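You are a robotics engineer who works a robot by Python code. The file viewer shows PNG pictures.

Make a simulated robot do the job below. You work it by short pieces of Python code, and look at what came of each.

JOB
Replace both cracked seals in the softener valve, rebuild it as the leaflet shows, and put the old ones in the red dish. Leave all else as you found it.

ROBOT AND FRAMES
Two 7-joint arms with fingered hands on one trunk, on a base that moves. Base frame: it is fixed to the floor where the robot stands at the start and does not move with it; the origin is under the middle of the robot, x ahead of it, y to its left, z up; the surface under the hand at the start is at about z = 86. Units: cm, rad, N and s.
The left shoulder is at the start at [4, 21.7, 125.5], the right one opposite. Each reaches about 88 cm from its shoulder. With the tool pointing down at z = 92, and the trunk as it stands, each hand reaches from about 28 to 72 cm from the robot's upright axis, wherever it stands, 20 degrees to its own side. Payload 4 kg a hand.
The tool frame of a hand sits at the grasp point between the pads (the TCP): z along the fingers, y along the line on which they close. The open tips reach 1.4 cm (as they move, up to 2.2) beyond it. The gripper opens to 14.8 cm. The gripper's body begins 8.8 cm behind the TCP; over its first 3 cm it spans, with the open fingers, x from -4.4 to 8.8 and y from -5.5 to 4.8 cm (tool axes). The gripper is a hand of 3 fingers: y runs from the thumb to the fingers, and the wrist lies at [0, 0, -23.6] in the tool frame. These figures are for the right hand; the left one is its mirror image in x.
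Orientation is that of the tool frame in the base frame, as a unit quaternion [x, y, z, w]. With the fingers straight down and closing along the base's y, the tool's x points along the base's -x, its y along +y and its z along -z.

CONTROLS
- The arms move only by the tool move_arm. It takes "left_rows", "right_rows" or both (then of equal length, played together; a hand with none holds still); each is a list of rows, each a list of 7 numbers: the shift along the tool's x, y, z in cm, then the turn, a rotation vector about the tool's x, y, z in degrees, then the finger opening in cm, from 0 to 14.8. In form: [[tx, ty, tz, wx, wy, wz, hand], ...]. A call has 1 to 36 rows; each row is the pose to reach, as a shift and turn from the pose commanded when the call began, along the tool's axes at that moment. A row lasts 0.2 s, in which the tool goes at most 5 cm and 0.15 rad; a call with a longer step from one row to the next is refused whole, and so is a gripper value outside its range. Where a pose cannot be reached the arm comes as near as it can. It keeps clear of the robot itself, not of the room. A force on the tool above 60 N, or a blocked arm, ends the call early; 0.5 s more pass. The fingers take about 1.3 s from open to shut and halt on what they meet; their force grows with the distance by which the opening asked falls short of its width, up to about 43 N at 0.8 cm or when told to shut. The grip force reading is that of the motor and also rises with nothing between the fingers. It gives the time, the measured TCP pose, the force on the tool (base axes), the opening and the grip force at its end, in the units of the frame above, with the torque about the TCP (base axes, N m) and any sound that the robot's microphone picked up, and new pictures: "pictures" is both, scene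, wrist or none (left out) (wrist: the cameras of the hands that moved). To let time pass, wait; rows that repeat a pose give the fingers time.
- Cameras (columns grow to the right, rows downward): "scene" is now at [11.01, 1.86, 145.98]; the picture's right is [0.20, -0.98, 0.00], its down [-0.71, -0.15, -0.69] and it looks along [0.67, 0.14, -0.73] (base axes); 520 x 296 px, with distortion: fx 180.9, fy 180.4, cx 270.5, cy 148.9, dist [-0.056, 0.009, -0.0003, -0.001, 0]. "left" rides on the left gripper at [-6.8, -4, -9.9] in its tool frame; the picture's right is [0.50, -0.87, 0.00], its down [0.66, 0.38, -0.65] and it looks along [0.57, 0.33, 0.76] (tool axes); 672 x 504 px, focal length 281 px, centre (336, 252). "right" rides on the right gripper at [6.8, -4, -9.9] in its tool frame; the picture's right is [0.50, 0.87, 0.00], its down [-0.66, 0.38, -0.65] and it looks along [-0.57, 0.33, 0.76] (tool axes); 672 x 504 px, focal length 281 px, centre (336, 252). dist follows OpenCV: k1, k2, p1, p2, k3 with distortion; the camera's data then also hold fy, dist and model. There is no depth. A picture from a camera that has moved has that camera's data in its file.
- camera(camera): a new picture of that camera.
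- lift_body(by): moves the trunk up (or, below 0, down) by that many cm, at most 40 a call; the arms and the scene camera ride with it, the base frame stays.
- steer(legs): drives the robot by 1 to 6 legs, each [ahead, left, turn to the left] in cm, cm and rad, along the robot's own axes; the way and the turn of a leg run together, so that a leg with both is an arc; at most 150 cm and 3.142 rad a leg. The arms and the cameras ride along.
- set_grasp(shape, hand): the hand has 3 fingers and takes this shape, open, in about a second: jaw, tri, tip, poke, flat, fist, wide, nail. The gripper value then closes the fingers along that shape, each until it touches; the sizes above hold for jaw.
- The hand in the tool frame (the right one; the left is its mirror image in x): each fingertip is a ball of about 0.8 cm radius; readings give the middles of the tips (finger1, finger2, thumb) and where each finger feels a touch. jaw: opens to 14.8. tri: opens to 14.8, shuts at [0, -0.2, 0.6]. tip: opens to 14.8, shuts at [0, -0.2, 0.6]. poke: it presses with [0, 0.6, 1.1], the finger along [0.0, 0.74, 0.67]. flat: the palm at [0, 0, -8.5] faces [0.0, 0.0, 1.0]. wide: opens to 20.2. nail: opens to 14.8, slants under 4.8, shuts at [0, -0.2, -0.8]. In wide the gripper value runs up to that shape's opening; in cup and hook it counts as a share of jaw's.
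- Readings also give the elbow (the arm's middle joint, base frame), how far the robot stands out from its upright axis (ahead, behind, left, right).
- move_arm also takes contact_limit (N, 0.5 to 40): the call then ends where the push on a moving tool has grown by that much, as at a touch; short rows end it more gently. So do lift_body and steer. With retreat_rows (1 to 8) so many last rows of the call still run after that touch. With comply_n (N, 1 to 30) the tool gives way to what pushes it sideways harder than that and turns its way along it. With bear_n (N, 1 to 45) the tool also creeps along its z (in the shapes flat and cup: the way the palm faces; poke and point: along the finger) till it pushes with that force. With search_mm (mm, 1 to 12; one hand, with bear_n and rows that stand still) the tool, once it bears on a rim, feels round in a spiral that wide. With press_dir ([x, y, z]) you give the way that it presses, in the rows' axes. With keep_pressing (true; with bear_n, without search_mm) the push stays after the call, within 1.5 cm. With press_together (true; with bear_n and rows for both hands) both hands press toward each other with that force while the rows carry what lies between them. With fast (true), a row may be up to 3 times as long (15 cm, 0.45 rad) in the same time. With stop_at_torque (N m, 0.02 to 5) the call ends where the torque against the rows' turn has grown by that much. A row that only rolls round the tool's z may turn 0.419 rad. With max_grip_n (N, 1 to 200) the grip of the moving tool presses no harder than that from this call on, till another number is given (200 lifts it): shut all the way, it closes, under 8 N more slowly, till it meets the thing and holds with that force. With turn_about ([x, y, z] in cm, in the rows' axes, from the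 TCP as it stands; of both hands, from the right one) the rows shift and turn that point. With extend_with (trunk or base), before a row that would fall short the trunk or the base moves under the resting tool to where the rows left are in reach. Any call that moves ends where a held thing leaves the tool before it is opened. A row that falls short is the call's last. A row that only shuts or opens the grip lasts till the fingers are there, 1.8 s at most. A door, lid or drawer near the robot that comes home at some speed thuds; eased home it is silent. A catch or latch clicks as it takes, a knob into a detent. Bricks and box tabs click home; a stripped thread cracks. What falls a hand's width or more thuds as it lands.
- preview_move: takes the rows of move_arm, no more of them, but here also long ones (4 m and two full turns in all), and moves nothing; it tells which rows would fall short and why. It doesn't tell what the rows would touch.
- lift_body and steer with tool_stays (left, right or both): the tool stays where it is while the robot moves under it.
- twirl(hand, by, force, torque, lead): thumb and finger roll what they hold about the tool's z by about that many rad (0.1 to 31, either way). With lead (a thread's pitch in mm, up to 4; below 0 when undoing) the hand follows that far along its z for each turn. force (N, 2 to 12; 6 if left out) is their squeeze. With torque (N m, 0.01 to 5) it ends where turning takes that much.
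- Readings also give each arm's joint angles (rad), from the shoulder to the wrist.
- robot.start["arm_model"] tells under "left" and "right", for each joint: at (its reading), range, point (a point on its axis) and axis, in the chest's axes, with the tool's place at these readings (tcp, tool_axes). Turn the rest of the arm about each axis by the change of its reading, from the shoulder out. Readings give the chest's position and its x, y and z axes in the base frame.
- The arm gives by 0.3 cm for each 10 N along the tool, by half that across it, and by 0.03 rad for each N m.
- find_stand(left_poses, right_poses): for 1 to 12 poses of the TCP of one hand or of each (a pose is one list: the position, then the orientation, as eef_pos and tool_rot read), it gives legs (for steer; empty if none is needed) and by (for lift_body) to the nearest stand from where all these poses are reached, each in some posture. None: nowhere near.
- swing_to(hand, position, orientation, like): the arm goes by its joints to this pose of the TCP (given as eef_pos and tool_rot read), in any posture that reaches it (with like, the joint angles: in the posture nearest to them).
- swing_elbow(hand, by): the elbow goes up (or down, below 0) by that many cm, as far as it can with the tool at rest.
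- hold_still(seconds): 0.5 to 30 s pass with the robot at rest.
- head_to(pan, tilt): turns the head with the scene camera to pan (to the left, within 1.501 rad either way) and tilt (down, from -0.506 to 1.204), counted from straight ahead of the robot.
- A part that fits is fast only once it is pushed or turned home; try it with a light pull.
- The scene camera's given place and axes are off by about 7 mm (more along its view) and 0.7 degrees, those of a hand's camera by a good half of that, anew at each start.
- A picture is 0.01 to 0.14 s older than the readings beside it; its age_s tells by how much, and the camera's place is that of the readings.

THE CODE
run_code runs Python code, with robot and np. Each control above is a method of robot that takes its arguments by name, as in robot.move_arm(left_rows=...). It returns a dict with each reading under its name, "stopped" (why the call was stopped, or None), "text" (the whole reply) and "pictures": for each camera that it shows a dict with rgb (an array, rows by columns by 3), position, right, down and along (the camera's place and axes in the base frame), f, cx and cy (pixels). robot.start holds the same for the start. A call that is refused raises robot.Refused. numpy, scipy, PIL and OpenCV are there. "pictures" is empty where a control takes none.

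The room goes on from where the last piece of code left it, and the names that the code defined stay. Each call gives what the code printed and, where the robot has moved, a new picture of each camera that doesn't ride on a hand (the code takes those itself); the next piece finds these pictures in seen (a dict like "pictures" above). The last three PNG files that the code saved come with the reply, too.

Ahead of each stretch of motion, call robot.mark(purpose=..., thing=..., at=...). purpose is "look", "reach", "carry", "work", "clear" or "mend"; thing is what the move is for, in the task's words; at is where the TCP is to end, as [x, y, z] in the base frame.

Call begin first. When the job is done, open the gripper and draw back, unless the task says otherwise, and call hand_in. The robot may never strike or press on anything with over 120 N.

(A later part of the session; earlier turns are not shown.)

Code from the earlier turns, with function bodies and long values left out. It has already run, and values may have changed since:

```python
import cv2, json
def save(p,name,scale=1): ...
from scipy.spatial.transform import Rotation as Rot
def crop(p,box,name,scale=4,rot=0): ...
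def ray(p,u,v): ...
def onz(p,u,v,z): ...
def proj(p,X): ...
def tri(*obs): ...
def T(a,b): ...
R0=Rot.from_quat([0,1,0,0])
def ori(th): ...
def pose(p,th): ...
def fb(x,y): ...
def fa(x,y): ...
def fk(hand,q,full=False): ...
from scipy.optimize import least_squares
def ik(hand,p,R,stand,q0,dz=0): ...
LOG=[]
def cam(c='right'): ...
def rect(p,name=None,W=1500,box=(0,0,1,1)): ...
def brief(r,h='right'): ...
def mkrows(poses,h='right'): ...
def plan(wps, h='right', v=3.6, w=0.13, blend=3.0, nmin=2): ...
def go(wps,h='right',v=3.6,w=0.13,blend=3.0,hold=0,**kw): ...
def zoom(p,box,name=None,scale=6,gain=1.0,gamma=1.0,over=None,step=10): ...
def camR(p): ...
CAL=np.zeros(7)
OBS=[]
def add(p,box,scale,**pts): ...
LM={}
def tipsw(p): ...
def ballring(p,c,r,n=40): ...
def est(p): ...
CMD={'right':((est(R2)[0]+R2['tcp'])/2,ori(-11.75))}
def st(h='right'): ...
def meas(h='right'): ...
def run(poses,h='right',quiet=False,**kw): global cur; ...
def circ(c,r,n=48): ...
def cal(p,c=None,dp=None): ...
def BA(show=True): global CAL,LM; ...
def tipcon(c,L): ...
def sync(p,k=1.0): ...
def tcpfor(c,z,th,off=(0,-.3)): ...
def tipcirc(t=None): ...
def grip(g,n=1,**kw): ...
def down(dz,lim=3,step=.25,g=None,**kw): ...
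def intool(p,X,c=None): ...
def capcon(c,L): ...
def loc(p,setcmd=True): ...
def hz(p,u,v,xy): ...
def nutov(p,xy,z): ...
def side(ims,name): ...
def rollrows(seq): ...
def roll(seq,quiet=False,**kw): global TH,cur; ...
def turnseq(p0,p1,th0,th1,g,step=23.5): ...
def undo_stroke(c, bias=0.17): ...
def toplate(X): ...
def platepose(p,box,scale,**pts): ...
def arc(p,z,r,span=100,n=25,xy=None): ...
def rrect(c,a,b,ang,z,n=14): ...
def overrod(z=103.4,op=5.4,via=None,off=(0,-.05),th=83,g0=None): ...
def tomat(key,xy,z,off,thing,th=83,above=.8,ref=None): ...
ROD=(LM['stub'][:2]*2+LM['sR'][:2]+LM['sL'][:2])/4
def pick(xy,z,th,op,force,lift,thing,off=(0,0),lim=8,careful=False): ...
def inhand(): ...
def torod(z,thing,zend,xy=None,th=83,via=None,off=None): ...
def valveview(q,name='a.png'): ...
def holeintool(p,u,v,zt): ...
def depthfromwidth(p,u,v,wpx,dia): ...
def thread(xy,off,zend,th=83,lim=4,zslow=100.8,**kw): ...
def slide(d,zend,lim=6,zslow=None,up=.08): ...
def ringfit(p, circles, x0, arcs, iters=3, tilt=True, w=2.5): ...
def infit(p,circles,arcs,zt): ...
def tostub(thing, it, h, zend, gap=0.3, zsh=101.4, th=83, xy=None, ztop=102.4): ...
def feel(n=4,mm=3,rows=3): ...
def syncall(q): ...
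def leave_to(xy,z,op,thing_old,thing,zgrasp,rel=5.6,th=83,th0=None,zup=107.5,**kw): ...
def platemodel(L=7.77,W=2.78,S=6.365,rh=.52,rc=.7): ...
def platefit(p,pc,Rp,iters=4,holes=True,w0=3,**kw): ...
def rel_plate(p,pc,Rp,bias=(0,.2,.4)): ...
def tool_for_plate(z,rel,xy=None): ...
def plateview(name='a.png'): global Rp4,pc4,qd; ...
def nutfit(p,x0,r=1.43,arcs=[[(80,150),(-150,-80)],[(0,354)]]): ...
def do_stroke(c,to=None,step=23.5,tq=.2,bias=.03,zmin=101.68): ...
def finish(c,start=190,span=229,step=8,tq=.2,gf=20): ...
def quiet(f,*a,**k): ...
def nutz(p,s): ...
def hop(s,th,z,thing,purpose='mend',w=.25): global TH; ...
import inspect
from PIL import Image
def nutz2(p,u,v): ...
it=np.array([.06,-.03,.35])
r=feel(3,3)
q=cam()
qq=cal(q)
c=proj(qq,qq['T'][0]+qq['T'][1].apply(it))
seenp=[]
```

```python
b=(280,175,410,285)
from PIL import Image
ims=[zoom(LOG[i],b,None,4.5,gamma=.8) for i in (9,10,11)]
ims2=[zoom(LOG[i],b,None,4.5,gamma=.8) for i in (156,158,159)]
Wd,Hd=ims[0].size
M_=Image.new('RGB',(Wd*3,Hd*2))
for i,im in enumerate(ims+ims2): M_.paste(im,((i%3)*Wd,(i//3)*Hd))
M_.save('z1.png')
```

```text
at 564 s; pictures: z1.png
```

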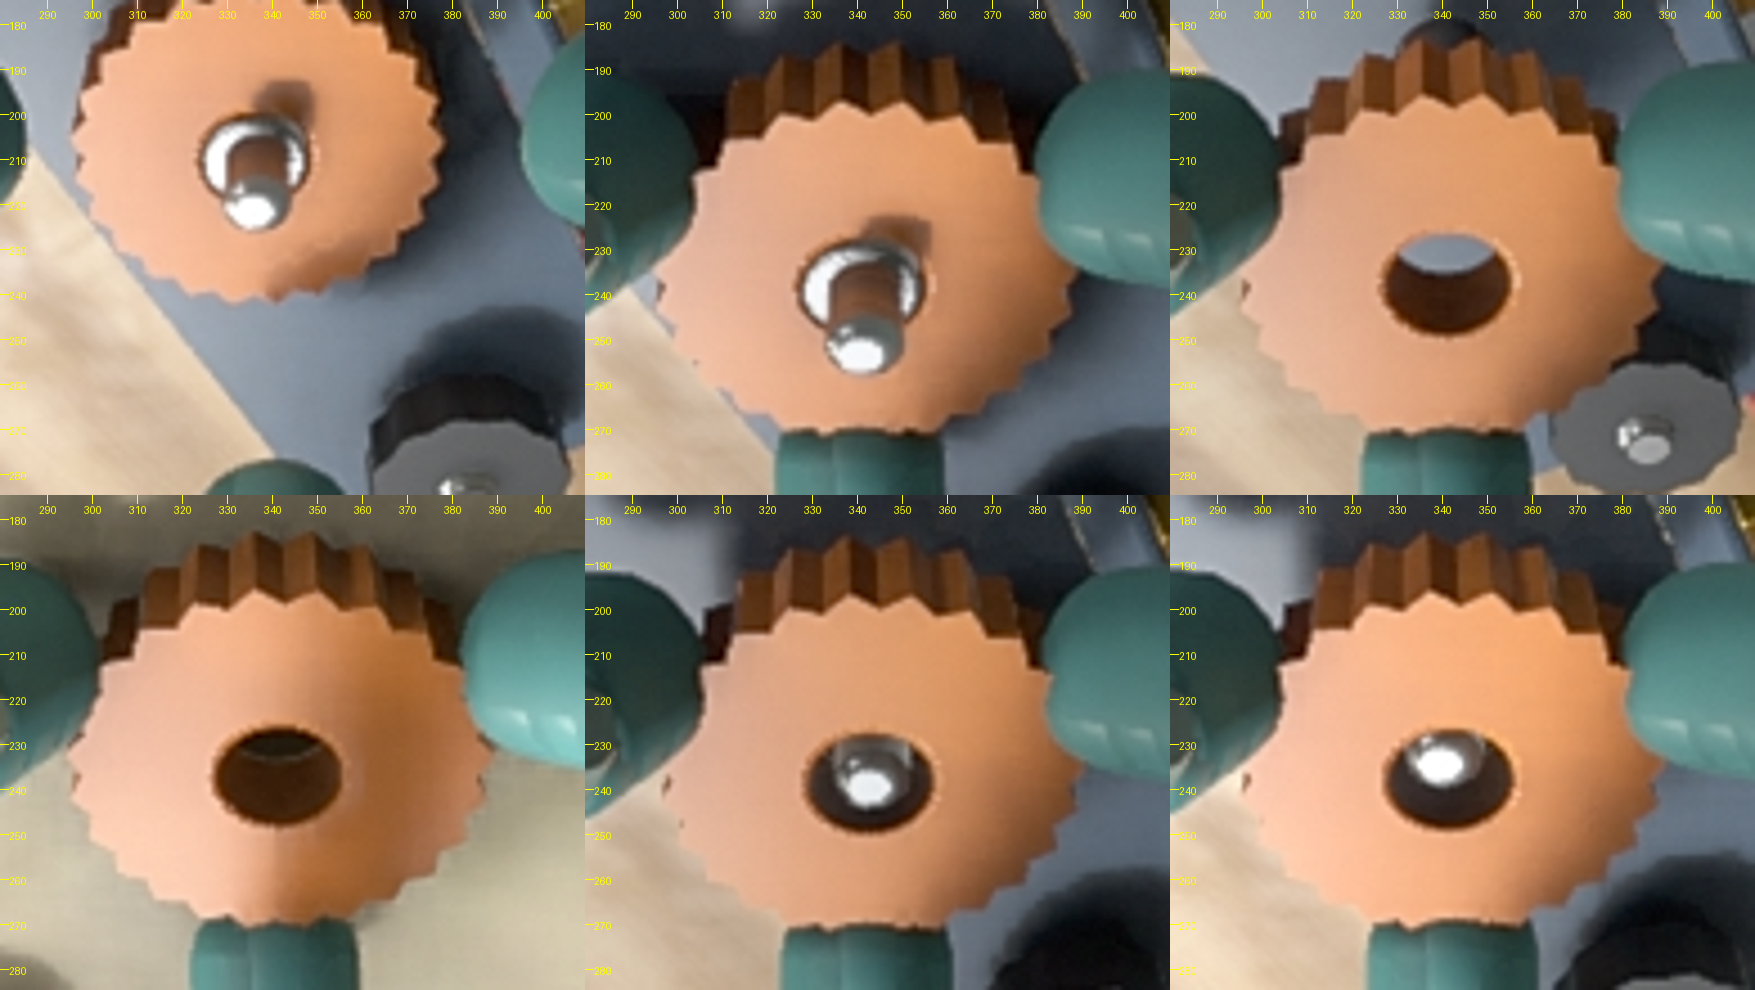

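```python
def topfit(p,X,r):
    qq=cal(p);x,uv=quiet(ringfit,p,[(r,0)],np.array(X,float),[[(-174,180)]],tilt=False,w=2.5,iters=4);return proj(qq,x[:3]),uv
ims=[];RES={}
for i,st_uv in ((10,(340.7,253.3)),(158,(342.6,239.8)),(159,(340,234.4))):
    p_=LOG[i];p_.pop('dp',None);qq=cal(p_);tc,Rt=qq['T']
    uR,a=topfit(p_,LM['sR'],.3);uL,b_=topfit(p_,LM['sL'],.3)
    uS,c_=topfit(p_,onz(qq,*st_uv,102.38),.23)
    uH,d_=topfit(p_,tc+Rt.apply([.12,-.02,.25]),.66)
    RES[i]=(uR,uL,uS,uH);print(i,tc.round(2),uR.round(1),uL.round(1),uS.round(1),uH.round(1))
    ims.append(side([zoom(p_,(uR[0]-15,uR[1]-15,uR[0]+15,uR[1]+15),None,12,over=[a]),zoom(p_,(uL[0]-15,uL[1]-15,uL[0]+15,uL[1]+15),None,12,over=[b_]),zoom(p_,(322,224,360,262),None,9.4,over=[c_,d_])],'t%d.png'%i))
```

```text
10 [ 63.31  20.23 101.61] [246.8 113.3] [394.  319.2] [340.8 253.6] [341.2 240.6]
Traceback (most recent call last):
  File "code126", line 11, in <module>
    ims.append(side([zoom(p_,(uR[0]-15,uR[1]-15,uR[0]+15,uR[1]+15),None,12,over=[a]),zoom(p_,(uL[0]-15,uL[1]-15,uL[0]+15,uL[1]+15),None,12,over=[b_]),zoom(p_,(322,224,360,262),None,9.4,over=[c_,d_])],'t%d.png'%i))
               ~~~~^^^^^^^^^^^^^^^^^^^^^^^^^^^^^^^^^^^^^^^^^^^^^^^^^^^^^^^^^^^^^^^^^^^^^^^^^^^^^^^^^^^^^^^^^^^^^^^^^^^^^^^^^^^^^^^^^^^^^^^^^^^^^^^^^^^^^^^^^^^^^^^^^^^^^^^^^^^^^^^^^^^^^^^^^^^^^^^^^^^^^^^^^^^^^^^^^
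  File "code24", line 12, in side
    Image.fromarray(np.hstack([np.array(i) for i in ims])).save(name)
                    ~~~~~~~~~^^^^^^^^^^^^^^^^^^^^^^^^^^^^
ValueError: all the input array dimensions except for the concatenation axis must match exactly, but along dimension 0, the array at index 0 has size 360 and the array at index 2 has size 357
at 564 s; pictures: none, as the robot has not moved
```

```python
def grid(rows,name):
    w=max(i.width for r in rows for i in r);h=max(i.height for r in rows for i in r)
    M_=Image.new('RGB',(w*max(len(r) for r in rows),h*len(rows)))
    for j,r in enumerate(rows):
        for i,im in enumerate(r): M_.paste(im,(i*w,j*h))
    M_.save(name)
rows=[];RES={}
for i,st_uv in ((10,(340.7,253.3)),(158,(342.6,239.8)),(159,(340,234.4))):
    p_=LOG[i];p_.pop('dp',None);qq=cal(p_);tc,Rt=qq['T']
    uR,a=topfit(p_,LM['sR'],.3);uL,b_=topfit(p_,LM['sL'],.3)
    uS,c_=topfit(p_,onz(qq,*st_uv,102.38),.23)
    uH,d_=topfit(p_,tc+Rt.apply([.16,-.03,.2]),.66)
    RES[i]=(uR,uL,uS,uH);print(i,tc.round(2),uR.round(1),uL.round(1),uS.round(1),uH.round(1))
    rows.append([zoom(p_,(uR[0]-15,uR[1]-15,uR[0]+15,uR[1]+15),None,13,over=[a]),zoom(p_,(uL[0]-15,uL[1]-15,uL[0]+15,uL[1]+15),None,13,over=[b_]),zoom(p_,(322,222,362,262),None,10,over=[c_,d_])])
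grid(rows,'z1.png')
```

```text
10 [ 63.31  20.23 101.61] [246.8 113.3] [394.  319.2] [340.8 253.6] [340.7 240.4]
158 [ 63.31  20.13 102.67] [258.5 106.2] [391.8 305.2] [342.6 239.7] [342.7 238.9]
159 [ 63.4   20.43 102.7 ] [253.1  97.2] [390.1 301.9] [339.6 234.7] [341.5 238.2]
at 564 s; pictures: z1.png
```

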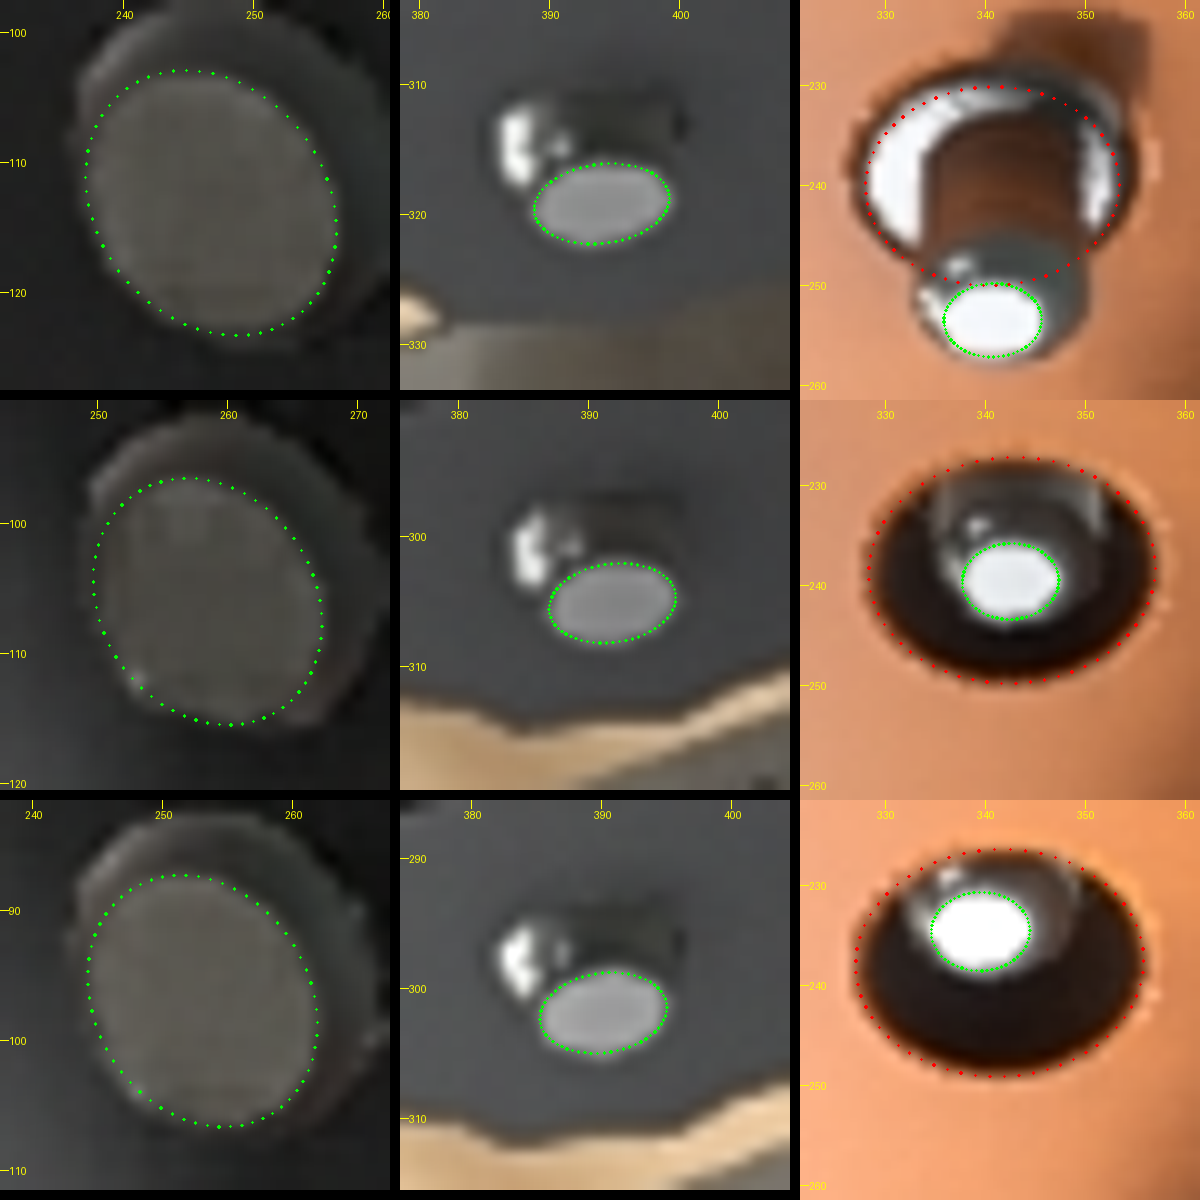

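```python
print(LM['stub'])
def loc3(p_,uR,uL,uS):
    def f(d):
        q_=cal(p_,None,d);return np.r_[np.ravel([(proj(q_,LM[k])-u)/.15 for k,u in (('sR',uR),('sL',uL),('stub',uS))]),d/[.15,.15,.15,.002,.002,.002]]
    s=least_squares(f,np.zeros(6),x_scale='jac');return cal(p_,None,s.x),s
for i in (10,158,159):
    uR,uL,uS,uH=RES[i]
    if i==10: uH=np.array([341.0,238.7])
    q_,s=loc3(LOG[i],uR,uL,uS);tc,Rt=q_['T']
    print(i,tc.round(3),(Rt*R0.inv()).as_euler('zyx',degrees=True).round(2),(s.fun[:6]*.15).round(2))
    for zt in (.2,.3): print('   zt',zt,(onz(q_,*uH,tc[2]-zt)-np.r_[LM['stub'][:2],0]).round(3))
# tilt of the wheel in the hand, from its teeth
def teeth(p_,x0,ph0):
    qq=cal(p_);g=cv2.GaussianBlur(p_['rgb'].astype(np.float32),(0,0),.6)
    return qq
grid([[zoom(LOG[10],(290,178,395,275),None,8,gamma=.8),zoom(LOG[159],(290,178,395,275),None,8,gamma=.8)]],'z1.png')
```

```text
[ 63.27474258  20.1749949  102.37629794]
10 [ 63.301  20.237 101.58 ] [23.72  0.06 -0.36] [-0.11 -0.   -0.25 -0.11  0.34  0.09]
   zt 0.2 [-3.9000e-02 -3.8000e-02  1.0138e+02]
   zt 0.3 [5.0000e-03 2.6000e-02 1.0128e+02]
158 [ 63.344  20.123 102.659] [24.23  0.15 -0.2 ] [-0.13  0.03 -0.26  0.01  0.37 -0.05]
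   zt 0.2 [-5.20000e-02 -9.50000e-02  1.02459e+02]
   zt 0.3 [-8.00000e-03 -3.00000e-02  1.02359e+02]
159 [ 63.398  20.433 102.677] [24.22  0.21 -0.15] [-0.18  0.06 -0.29  0.02  0.46 -0.1 ]
   zt 0.2 [2.30000e-02 1.46000e-01 1.02477e+02]
   zt 0.3 [6.70000e-02 2.10000e-01 1.02377e+02]
at 564 s; pictures: z1.png
```

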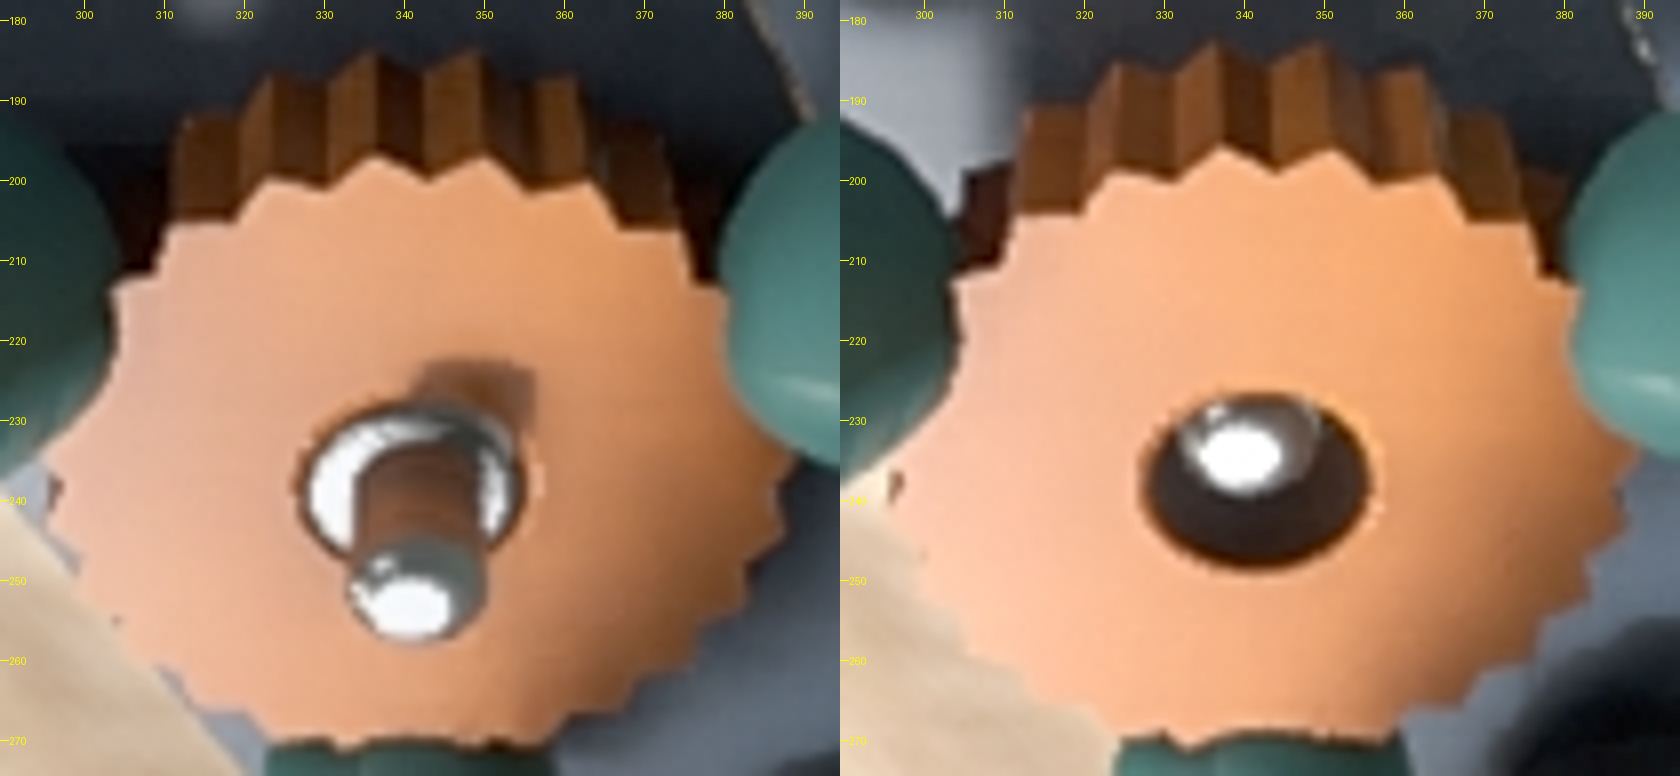

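```python
robot.mark(purpose='mend',thing='orange wheel',at=list(np.r_[st()[0][:2]+[-.05,-.16],101.62]))
p,R=st();g=0;d=np.array([-.05,-.16,0])
run([(p+[0,0,.12],R,g),(p+d+[0,0,.15],R,g),(p+d+[0,0,.1],R,g)],quiet=True)
def check(show=True):
    q=cam();qq=cal(q);tc,Rt=qq['T']
    uR,a=topfit(q,LM['sR'],.3);uL,b_=topfit(q,LM['sL'],.3)
    uS,c_=topfit(q,LM['stub'],.23);uH,d_=topfit(q,tc+Rt.apply([.16,-.03,.2]),.66)
    q_,s=loc3(q,uR,uL,uS);tc,Rt=q_['T']
    e=onz(q_,*uH,tc[2]-.25)-np.r_[LM['stub'][:2]+[-.017,-.006],0]
    print('tcp',tc.round(3),'res',(s.fun[:6]*.15).round(2),'hole off',e.round(3),uS.round(1),uH.round(1))
    zoom(q,(312,212,372,268),'z1.png',12,over=[c_,d_],gamma=.8)
    return q,e
q,e=check()
```

```text
tcp [ 63.41   20.291 102.741] res [-0.1   0.02 -0.23  0.04  0.31 -0.06] hole off [7.40000e-02 4.00000e-02 1.02491e+02] [341.7 235.7] [341.4 238.1]
at 565 s; pictures: scene, z1.png
```

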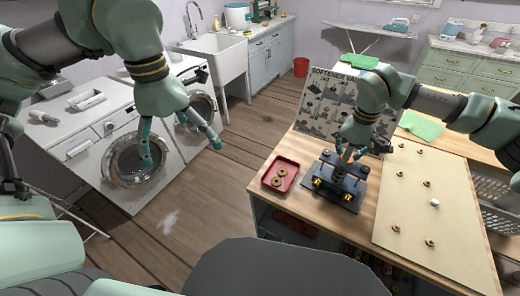

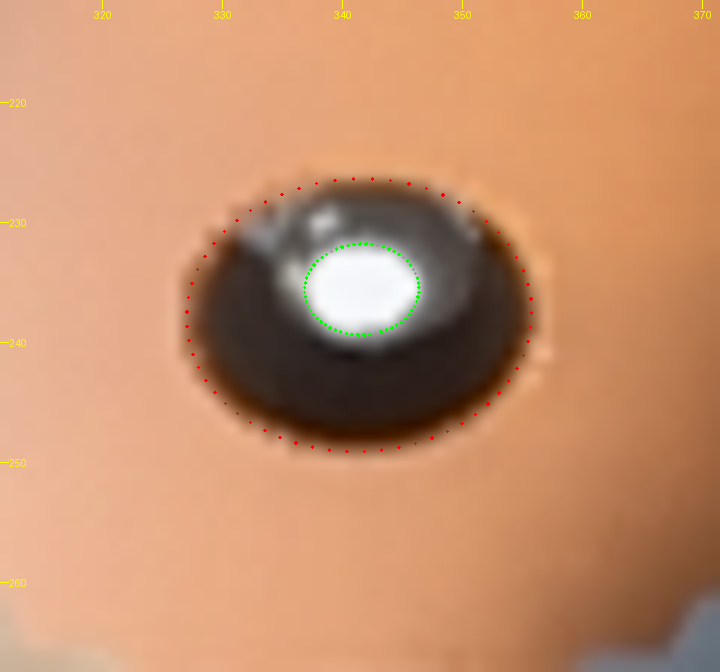

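```python
p,R=st();d=np.array([-.055,-.015,0])
zs=[.05,.15,.3,.5,.7,.9,1.05,1.2]
run([(p+d-[0,0,z_],R,0) for z_ in zs],contact_limit=5)
q,e=check()
```

```text
t 566.9 pos [ 63.25  20.43 101.63] ang [24.2  0.1 -0.1] F [1.2, 0.2, 0.7] M [0.0, -0.01, 0.02] w 3.92 gf 12.0 stop None
   tips [[2.33, 1.47, 0.63], [-2.0, 1.27, 0.58], [0.0, -2.68, 0.46]] j [1.614, 0.538, -1.604, 1.679, -2.142, 1.888, 1.953]
    right_touch : [[1.94, 1.06, 0.65], [-1.69, 0.75, 0.58], [0.09, -2.23, 0.52]]
    right joints allow a turn about the tool's z of : [1.396, -5.061]
   meas-target [-0.19  0.21 -0.03]
tcp [ 63.305  20.351 101.543] res [-0.11  0.03 -0.21  0.03  0.3  -0.07] hole off [4.10000e-02 1.75000e-01 1.01293e+02] [339.5 252.7] [341.1 239.9]
at 567 s; pictures: scene, z1.png
```

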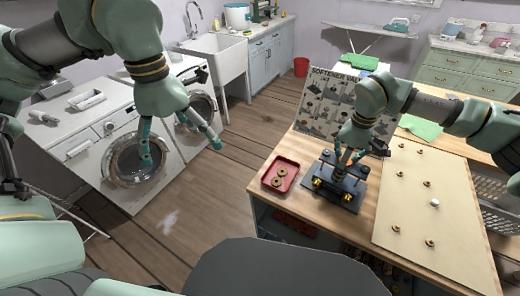

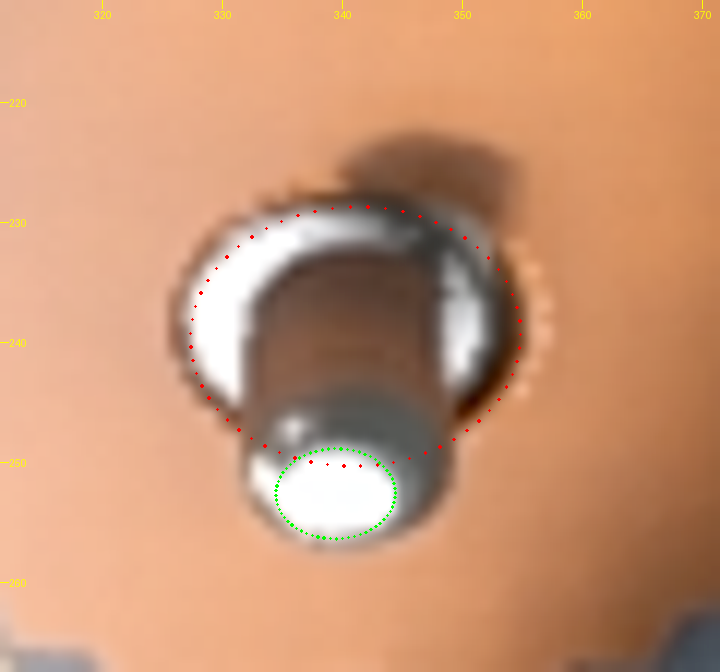

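```python
CMD['right']=(np.array([63.3,20.35,101.56]),st()[1])
p,R=st()
robot.mark(purpose='clear',thing='orange wheel',at=list(np.r_[p[:2],106]))
grip(5.3,quiet=True);qw=cam()
t=tcpfor((70.85,-14.45),91.5,24,(0.05,-.1))
robot.mark(purpose='reach',thing='white cap',at=list(np.r_[t[:2],88.35]))
go([(np.r_[p[:2],107.2],24,5.3),((67.3,3,106.0),24,4.6),(t+[0,0,5.5],24,3.9),(t,24,3.9)],blend=3.2,v=3.8,hold=1);TH=24
q=cam();syncall(q);qq=cal(q)
Image.fromarray(q['rgb']).save('now.png')
c=proj(qq,[70.85,-14.45,88.65]);print(c)
grid([[zoom(qw,(285,175,400,280),None,6,gamma=.8),zoom(q,(c[0]-40,c[1]-40,c[0]+40,c[1]+35),None,8.4)]],'z1.png')
```

```text
t 572.3 pos [ 70.84 -14.33  91.52] ang [24.2  0.2 -0. ] F [-0.1, -1.1, -0.2] M [-0.03, -0.01, -0.03] w 3.93 gf 0.1 stop None
   tips [[2.5, 1.43, 0.62], [-2.35, 1.47, 0.64], [0.06, -2.81, 0.59]] j [1.452, 1.114, -1.698, 1.368, -2.046, 1.587, 1.204]
    right joints allow a turn about the tool's z of : [1.92, -4.189]
   meas-target [-0.02  0.01  0.02]
[338.59121264 209.50390317]
at 572 s; pictures: scene, now.png, z1.png
```

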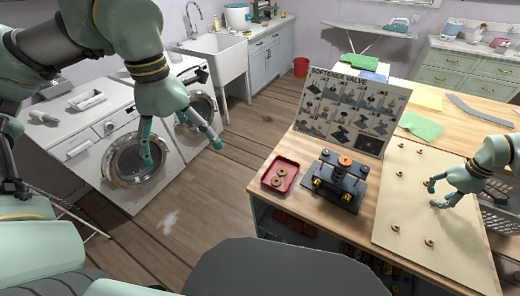

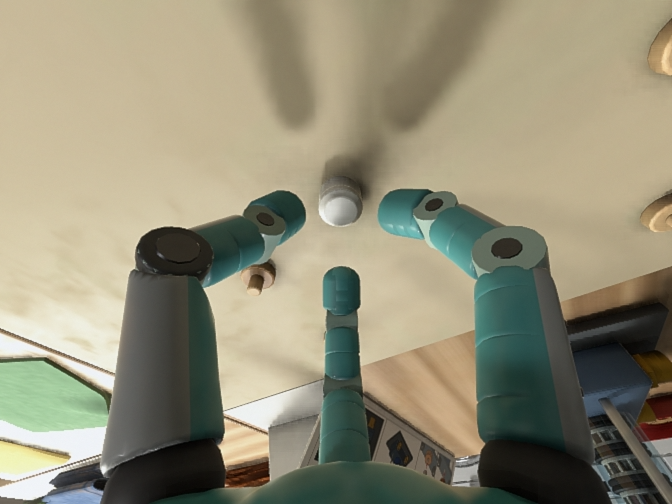

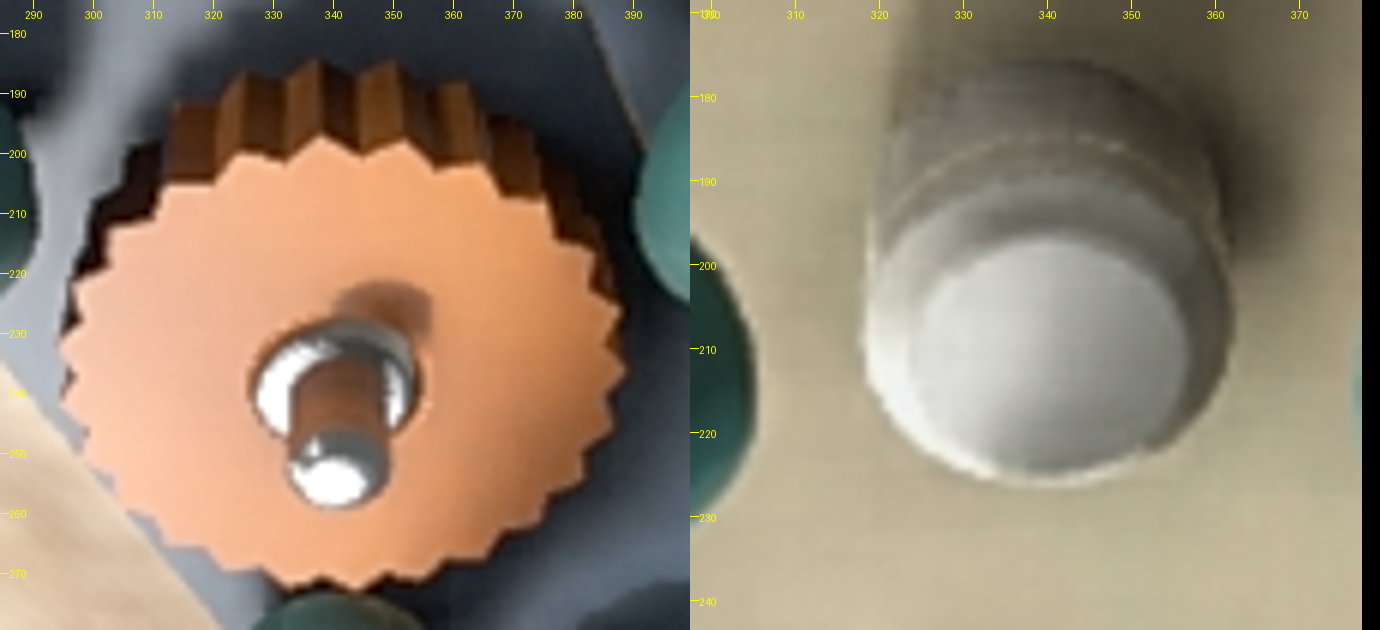

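```python
qc=q
rows=[]
for nm,p_,X in (('4',LOG[4],LM['cap']),('5',LOG[5],LM['cap']),('8',LOG[8],np.array([70.85,-14.4,88.47])),('now',qc,onz(qq,340.3,210.8,88.55))):
    print(nm,cal(p_)['T'][0].round(2),p_['tcp'])
    x,uv=ringfit(p_,[(.85,0),(1.15,-.3)],np.array(X,float),[[(-174,180)],[(-115,-60),(60,115)] if nm in('4','now') else [(-20,20)]],tilt=False,w=2.5,iters=4)
    c=proj(cal(p_),x[:3]);print(c.round(1))
    rows.append(zoom(p_,(c[0]-36,c[1]-45,c[0]+36,c[1]+28),None,6,over=[uv]))
grid([rows],'z1.png')
```

```text
4 [ 63.26  20.2  106.06] [ 63.24  20.22 106.06]
ring [ 63.02  19.87 103.81] tilt deg [ 0. -0.] in tool [ 0.34 -0.19  2.25] rms 0.6 60 80
[340.6 209.7]
5 [ 63.28  20.41 102.73] [ 63.28  20.45 102.96]
ring [ 63.03  19.87 103.71] tilt deg [ 0. -0.] in tool [ 0.45 -0.4  -0.97] rms 0.62 55 67
[338.8 247.2]
8 [ 70.67 -14.25  88.16] [ 70.91 -14.19  88.24]
ring [ 70.35 -14.93  89.51] tilt deg [ 0. -0.] in tool [ 0.57 -0.49 -1.35] rms 0.48 59 67
[338.6 250.3]
now [ 70.83 -14.33  91.42] [ 70.84 -14.33  91.52]
ring [ 70.66 -14.58  89.2 ] tilt deg [-0.  0.] in tool [ 0.25 -0.16  2.22] rms 0.34 71 80
[340.2 211.6]
at 572 s; pictures: z1.png
```

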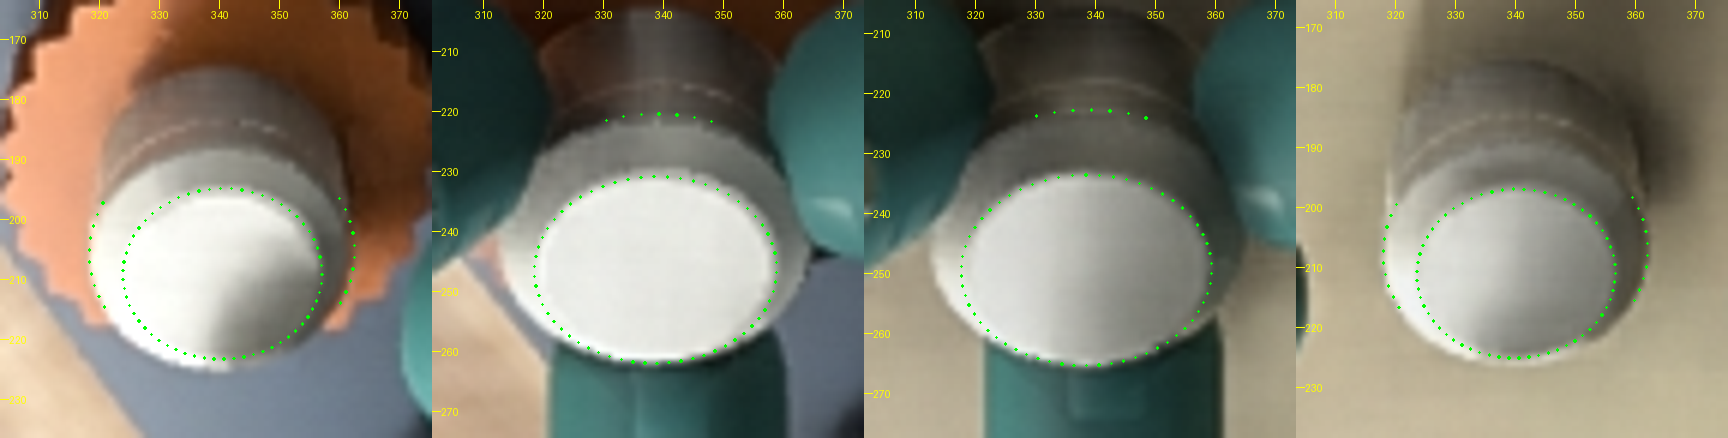

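```python
C=onz(cal(qc),340.2,211.3,88.58);print(C)
pa,_=pick(C[:2],88.38,24,3.7,18,0,'white cap',off=(0.08,-.12))
def capfit(p_,X0=None):
    qq=cal(p_);tc,Rt=qq['T']
    X0=tc+Rt.apply([.25,-.25,-.6]) if X0 is None else X0
    x,uv=quiet(ringfit,p_,[(.88,0)],X0,[[(-174,180)]],tilt=False,w=3.5,iters=5)
    c=proj(qq,x[:3]);return c,uv,x
c,uv,x=capfit(pa);print(c,x[:3],cal(pa)['T'][0],onz(cal(pa),*c,88.58),intool(pa,onz(cal(pa),*c,88.58)))
grid([[zoom(LOG[5],(300,195,380,275),None,8),zoom(pa,(300,195,380,275),None,8,over=[uv])]],'z1.png')
```

```text
[ 70.8709012  -14.27020166  88.58      ]
t 574.6 pos [ 71.   -14.04  88.4 ] ang [23.7 -0.1  0.2] F [-0.6, 0.6, -0.1] M [-0.01, 0.0, -0.03] w 1.87 gf 12.3 stop None
   tips [[1.76, 0.96, 0.59], [-1.27, 0.76, 0.67], [-0.09, -1.91, 0.6]] j [1.377, 1.091, -1.681, 1.335, -2.03, 1.506, 1.239]
    left_mean force : [-0.12, 0.0, 0.14]
    right_mean force : [-0.05, -0.09, 0.2]
    right_touch : [[1.19, 0.5, 0.43], [-0.77, 0.29, 0.65], [-0.05, -1.35, 0.51]]
    right joints allow a turn about the tool's z of : [1.745, -4.189]
   meas-target [0.1  0.09 0.02]
circ (array([ 0.311, -0.137,  0.62 ]), 1.818)
[342.0914483  246.20695821] [ 70.73840953 -14.28381071  88.93911223] [ 70.94239443 -14.04898044  88.3700701 ] [ 70.90815038 -14.03351645  88.58      ] [ 0.02440906  0.02879865 -0.20989804]
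at 575 s; pictures: scene, z1.png
```

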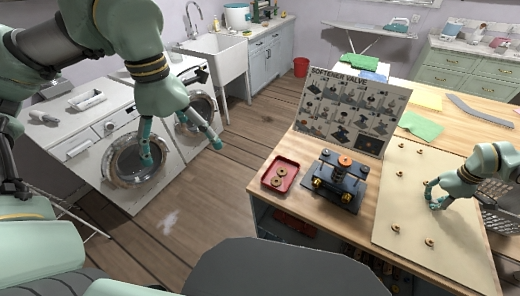

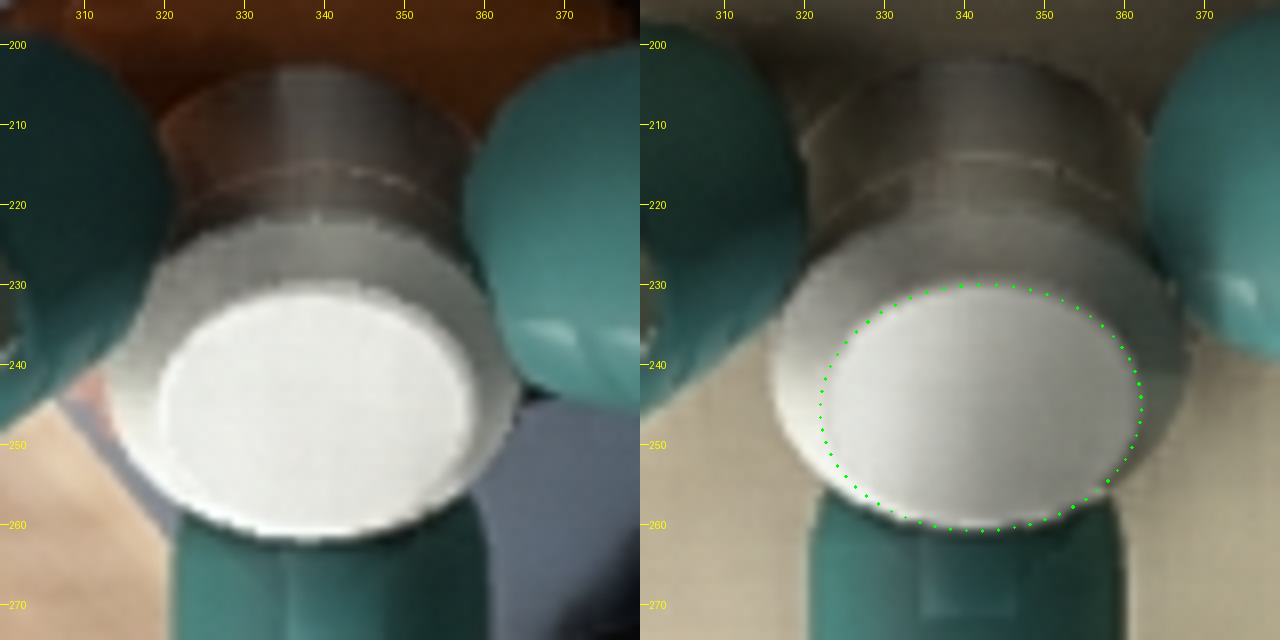

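```python
sync(pa,.7)
p,R=st();t=tcpfor(ROD,104.45,24,(.08,-.03))
robot.mark(purpose='carry',thing='white cap',at=list(np.r_[t[:2],102.9]))
go([(p+[0,0,5.5],None,0),((66.5,6,106.8),24,0),(np.r_[t[:2],107.0],24,0),(t,24,0)],blend=5,v=3.8,hold=1)
q=cam();Image.fromarray(q['rgb']).save('now.png')
def loc2(p_):
    uR,a=topfit(p_,LM['sR'],.3);uL,b_=topfit(p_,LM['sL'],.3)
    def f(d):
        q_=cal(p_,None,d);return np.r_[np.ravel([(proj(q_,LM[k])-u)/.15 for k,u in (('sR',uR),('sL',uL))]),d/[.15,.15,.15,.002,.002,.002]]
    s=least_squares(f,np.zeros(6),x_scale='jac');q_=cal(p_,None,s.x)
    print('tcp',q_['T'][0].round(3),(q_['T'][1]*R0.inv()).as_euler('zyx',degrees=True).round(2),(s.fun[:4]*.15).round(2))
    return q_,[zoom(p_,(uR[0]-15,uR[1]-15,uR[0]+15,uR[1]+15),None,13,over=[a]),zoom(p_,(uL[0]-15,uL[1]-15,uL[0]+15,uL[1]+15),None,13,over=[b_])]
q5,i5=loc2(LOG[5]);c5,uv5,x5=capfit(LOG[5]);X5=hz(q5,*c5,np.r_[LM['stub'][:2],103.19]) if False else None
for z in(103.1,103.19,103.3): print(z,(onz(q5,*c5,z)-np.r_[LM['stub'][:2],0]).round(3),q5['T'][0][2]-z)
qn,i6=loc2(q);c6,uv6,x6=capfit(q);print(c5,c6)
for zt in(-.15,-.25,-.35): print(zt,(onz(qn,*c6,qn['T'][0][2]-zt)-np.r_[LM['stub'][:2],0]).round(3))
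grid([i5+[zoom(LOG[5],(300,195,380,275),None,5,over=[uv5])],i6+[zoom(q,(290,175,390,275),None,4,over=[uv6])]],'z1.png')
```

```text
t 578.2 pos [ 63.39  20.3  104.56] ang [23.7 -0.2  0.2] F [0.4, 0.5, 0.3] M [-0.02, 0.02, 0.01] w 1.8 gf 12.5 stop None
   tips [[1.55, 0.89, 0.58], [-1.2, 0.73, 0.51], [0.06, -1.75, 0.59]] j [1.651, 0.539, -1.574, 1.676, -2.138, 1.944, 1.93]
    right_touch : [[1.17, 0.64, 0.51], [-0.79, 0.39, 0.52], [-0.03, -1.32, 0.53]]
    right joints allow a turn about the tool's z of : [1.571, -5.061]
   meas-target [0.06 0.06 0.11]
tcp [ 63.256  20.364 102.753] [23.8   0.16 -0.32] [-0.01  0.    0.01 -0.  ]
103.1 [2.400e-02 7.300e-02 1.031e+02] -0.3471755229529663
103.19 [-1.9000e-02  1.2000e-02  1.0319e+02] -0.4371755229529697
103.3 [-7.200e-02 -6.200e-02  1.033e+02] -0.5471755229529691
tcp [ 63.369  20.32  104.414] [23.77 -0.18  0.1 ] [-0.02  0.02  0.03 -0.03]
[339.04733417 247.07580469] [342.00295744 249.55815067]
-0.15 [  0.209   0.365 104.564]
-0.25 [  0.16    0.294 104.664]
-0.35 [  0.112   0.223 104.764]
at 578 s; pictures: scene, now.png, z1.png
```

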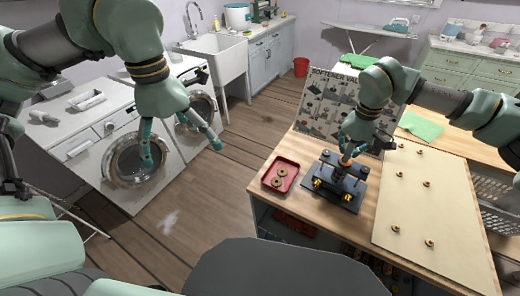

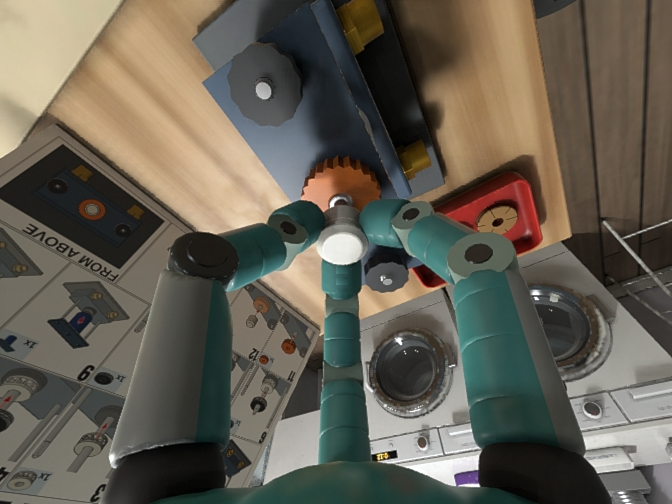

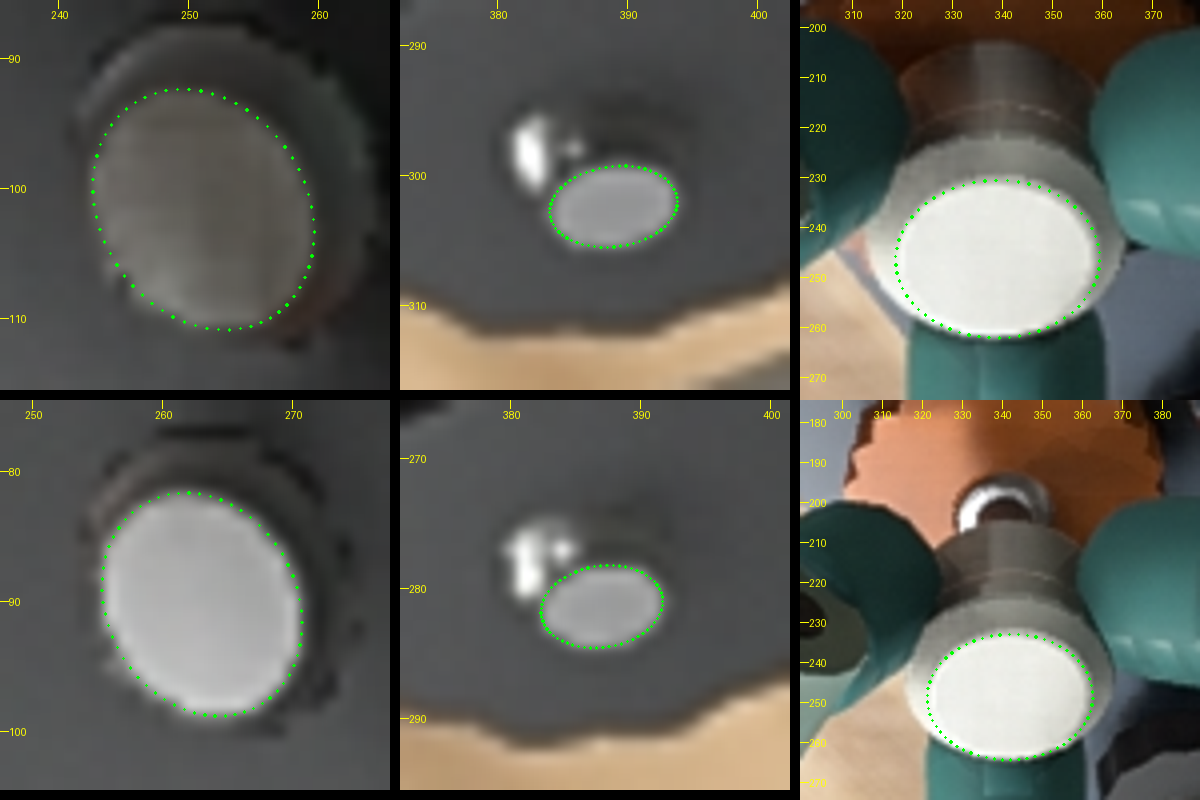

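```python
for nm,p_ in (('5',LOG[5]),('6',LOG[6]),('7',LOG[7]),('8',LOG[8]),('pa',pa),('now',q)):
    c,uv,x=capfit(p_);tc,Rt=cal(p_)['T']
    print(nm,tipcirc(p_['tips']),c.round(1),'size-fit in tool',Rt.inv().apply(x[:3]-tc).round(2),'at zt -.43',holeintool(p_,*c,-.43))
grid([[zoom(LOG[5],(300,195,380,275),None,8),zoom(LOG[6],(300,195,380,275),None,8),zoom(q,(300,195,380,275),None,8)]],'z1.png')
```

```text
5 (array([ 0.165, -0.228,  0.583]), 1.701) [339.  247.1] size-fit in tool [ 0.3  -0.3  -0.75] at zt -.43 [ 0.07  -0.161 -0.43 ]
6 (array([ 0.12 , -0.207,  0.5  ]), 1.646) [339.6 248. ] size-fit in tool [ 0.75 -0.55 -1.42] at zt -.43 [ 0.036 -0.114 -0.43 ]
7 (array([ 0.12 , -0.207,  0.5  ]), 1.646) [337.1 249.1] size-fit in tool [ 0.5  -0.51 -1.21] at zt -.43 [-0.075 -0.176 -0.43 ]
8 (array([ 0.12 , -0.207,  0.5  ]), 1.646) [338.3 250.4] size-fit in tool [ 0.39 -0.39 -1.11] at zt -.43 [-0.116 -0.092 -0.43 ]
pa (array([ 0.311, -0.137,  0.62 ]), 1.818) [342.1 246.2] size-fit in tool [ 0.28 -0.13 -0.57] at zt -.43 [ 0.18  -0.068 -0.43 ]
now (array([ 0.228, -0.104,  0.56 ]), 1.654) [342.  249.6] size-fit in tool [ 0.39 -0.21 -0.95] at zt -.43 [ 0.009  0.028 -0.43 ]
at 578 s; pictures: z1.png
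```

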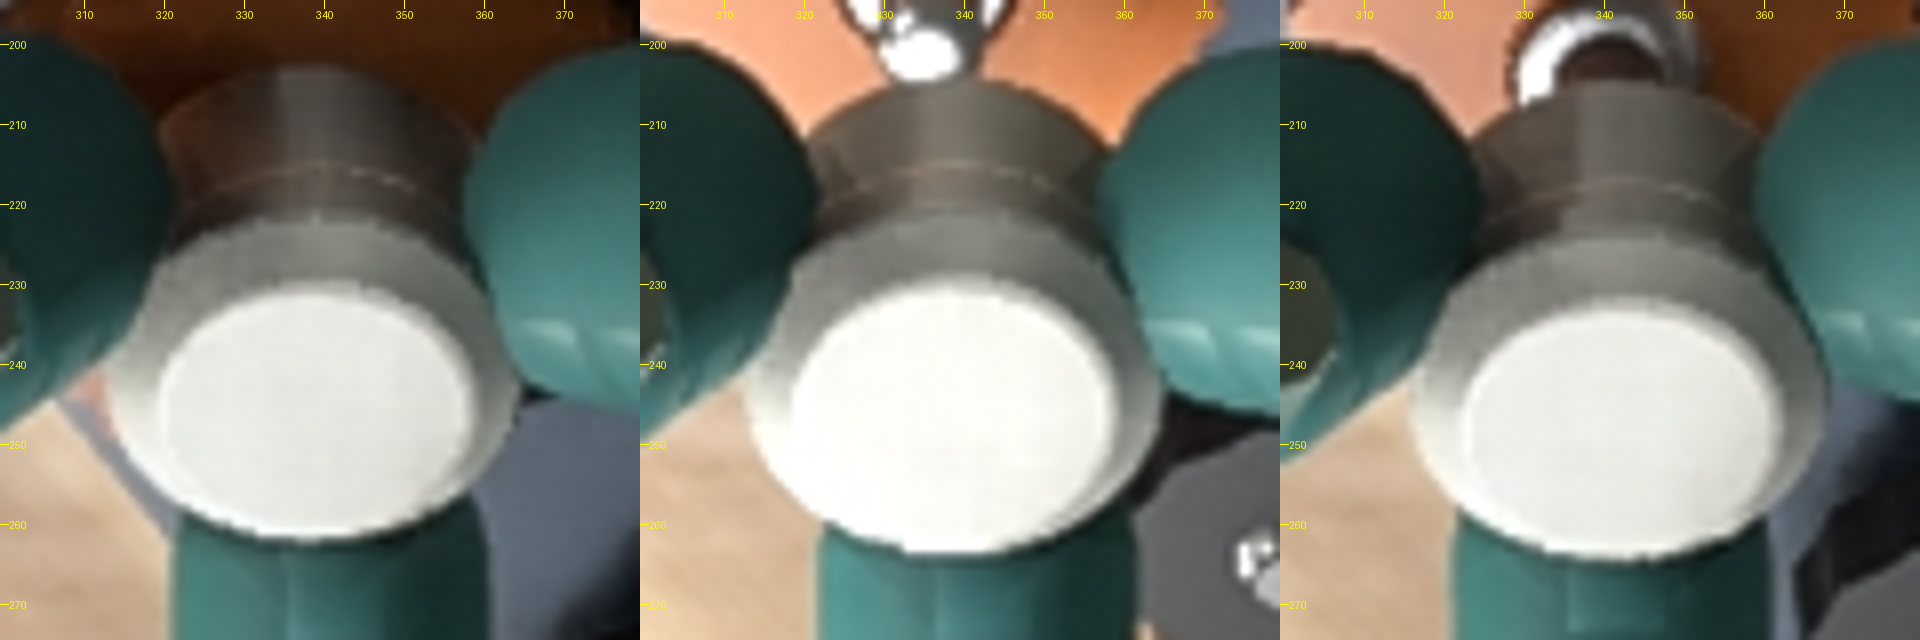

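```python
CMD['right']=(qn['T'][0].copy(),st()[1])
p,R=st();d=np.array([-.07,-.16,0])
robot.mark(purpose='carry',thing='white cap',at=list(p+d-[0,0,1.7]))
zs=[.1,.3,.5,.7,.9,1.1,1.3,1.5,1.7]
r=run([(p+d-[0,0,z_],R,0) for z_ in zs],contact_limit=6);print(r.get('heard'))
q=cam();qn,i6=loc2(q);c6,uv6,x6=capfit(q);print(c6)
for zt in(-.35,-.45,-.55): print(zt,(onz(qn,*c6,qn['T'][0][2]-zt)-np.r_[LM['stub'][:2],0]).round(3))
grid([[zoom(LOG[5],(285,170,395,275),None,7),zoom(q,(285,170,395,275),None,7)]],'z1.png')
```

```text
t 580.6 pos [ 63.34  20.28 103.48] ang [23.7 -0.2  0.2] F [1.5, 1.6, -1.0] M [0.02, -0.02, -0.03] w 1.87 gf 18.3 stop stopped in row 9 (right hand): the force on the tool changed by as much as was asked; the commanded pose now lies on the row's line, as far along as the tool got
   tips [[1.38, 0.91, 0.59], [-1.2, 0.73, 0.51], [0.0, -1.7, 0.52]] j [1.628, 0.545, -1.576, 1.688, -2.15, 1.927, 1.943]
    right_touch : [[1.17, 0.6, 0.48], [-0.86, 0.43, 0.46], [0.04, -1.24, 0.4]]
    right joints allow a turn about the tool's z of : [1.396, -5.061]
    stopped in row 9 (right hand) : the force on the tool changed by as much as was asked; the commanded pose now lies on the row's line, as far along as the tool got
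   meas-target [0.04 0.12 0.77]
None
tcp [ 63.292  20.184 103.294] [23.75 -0.23  0.11] [-0.04  0.02  0.06 -0.05]
[339.8805735  250.08176801]
-0.35 [1.30000e-01 5.40000e-02 1.03644e+02]
-0.45 [ 8.00000e-02 -1.60000e-02  1.03744e+02]
-0.55 [ 3.10000e-02 -8.70000e-02  1.03844e+02]
at 581 s; pictures: scene, z1.png
```

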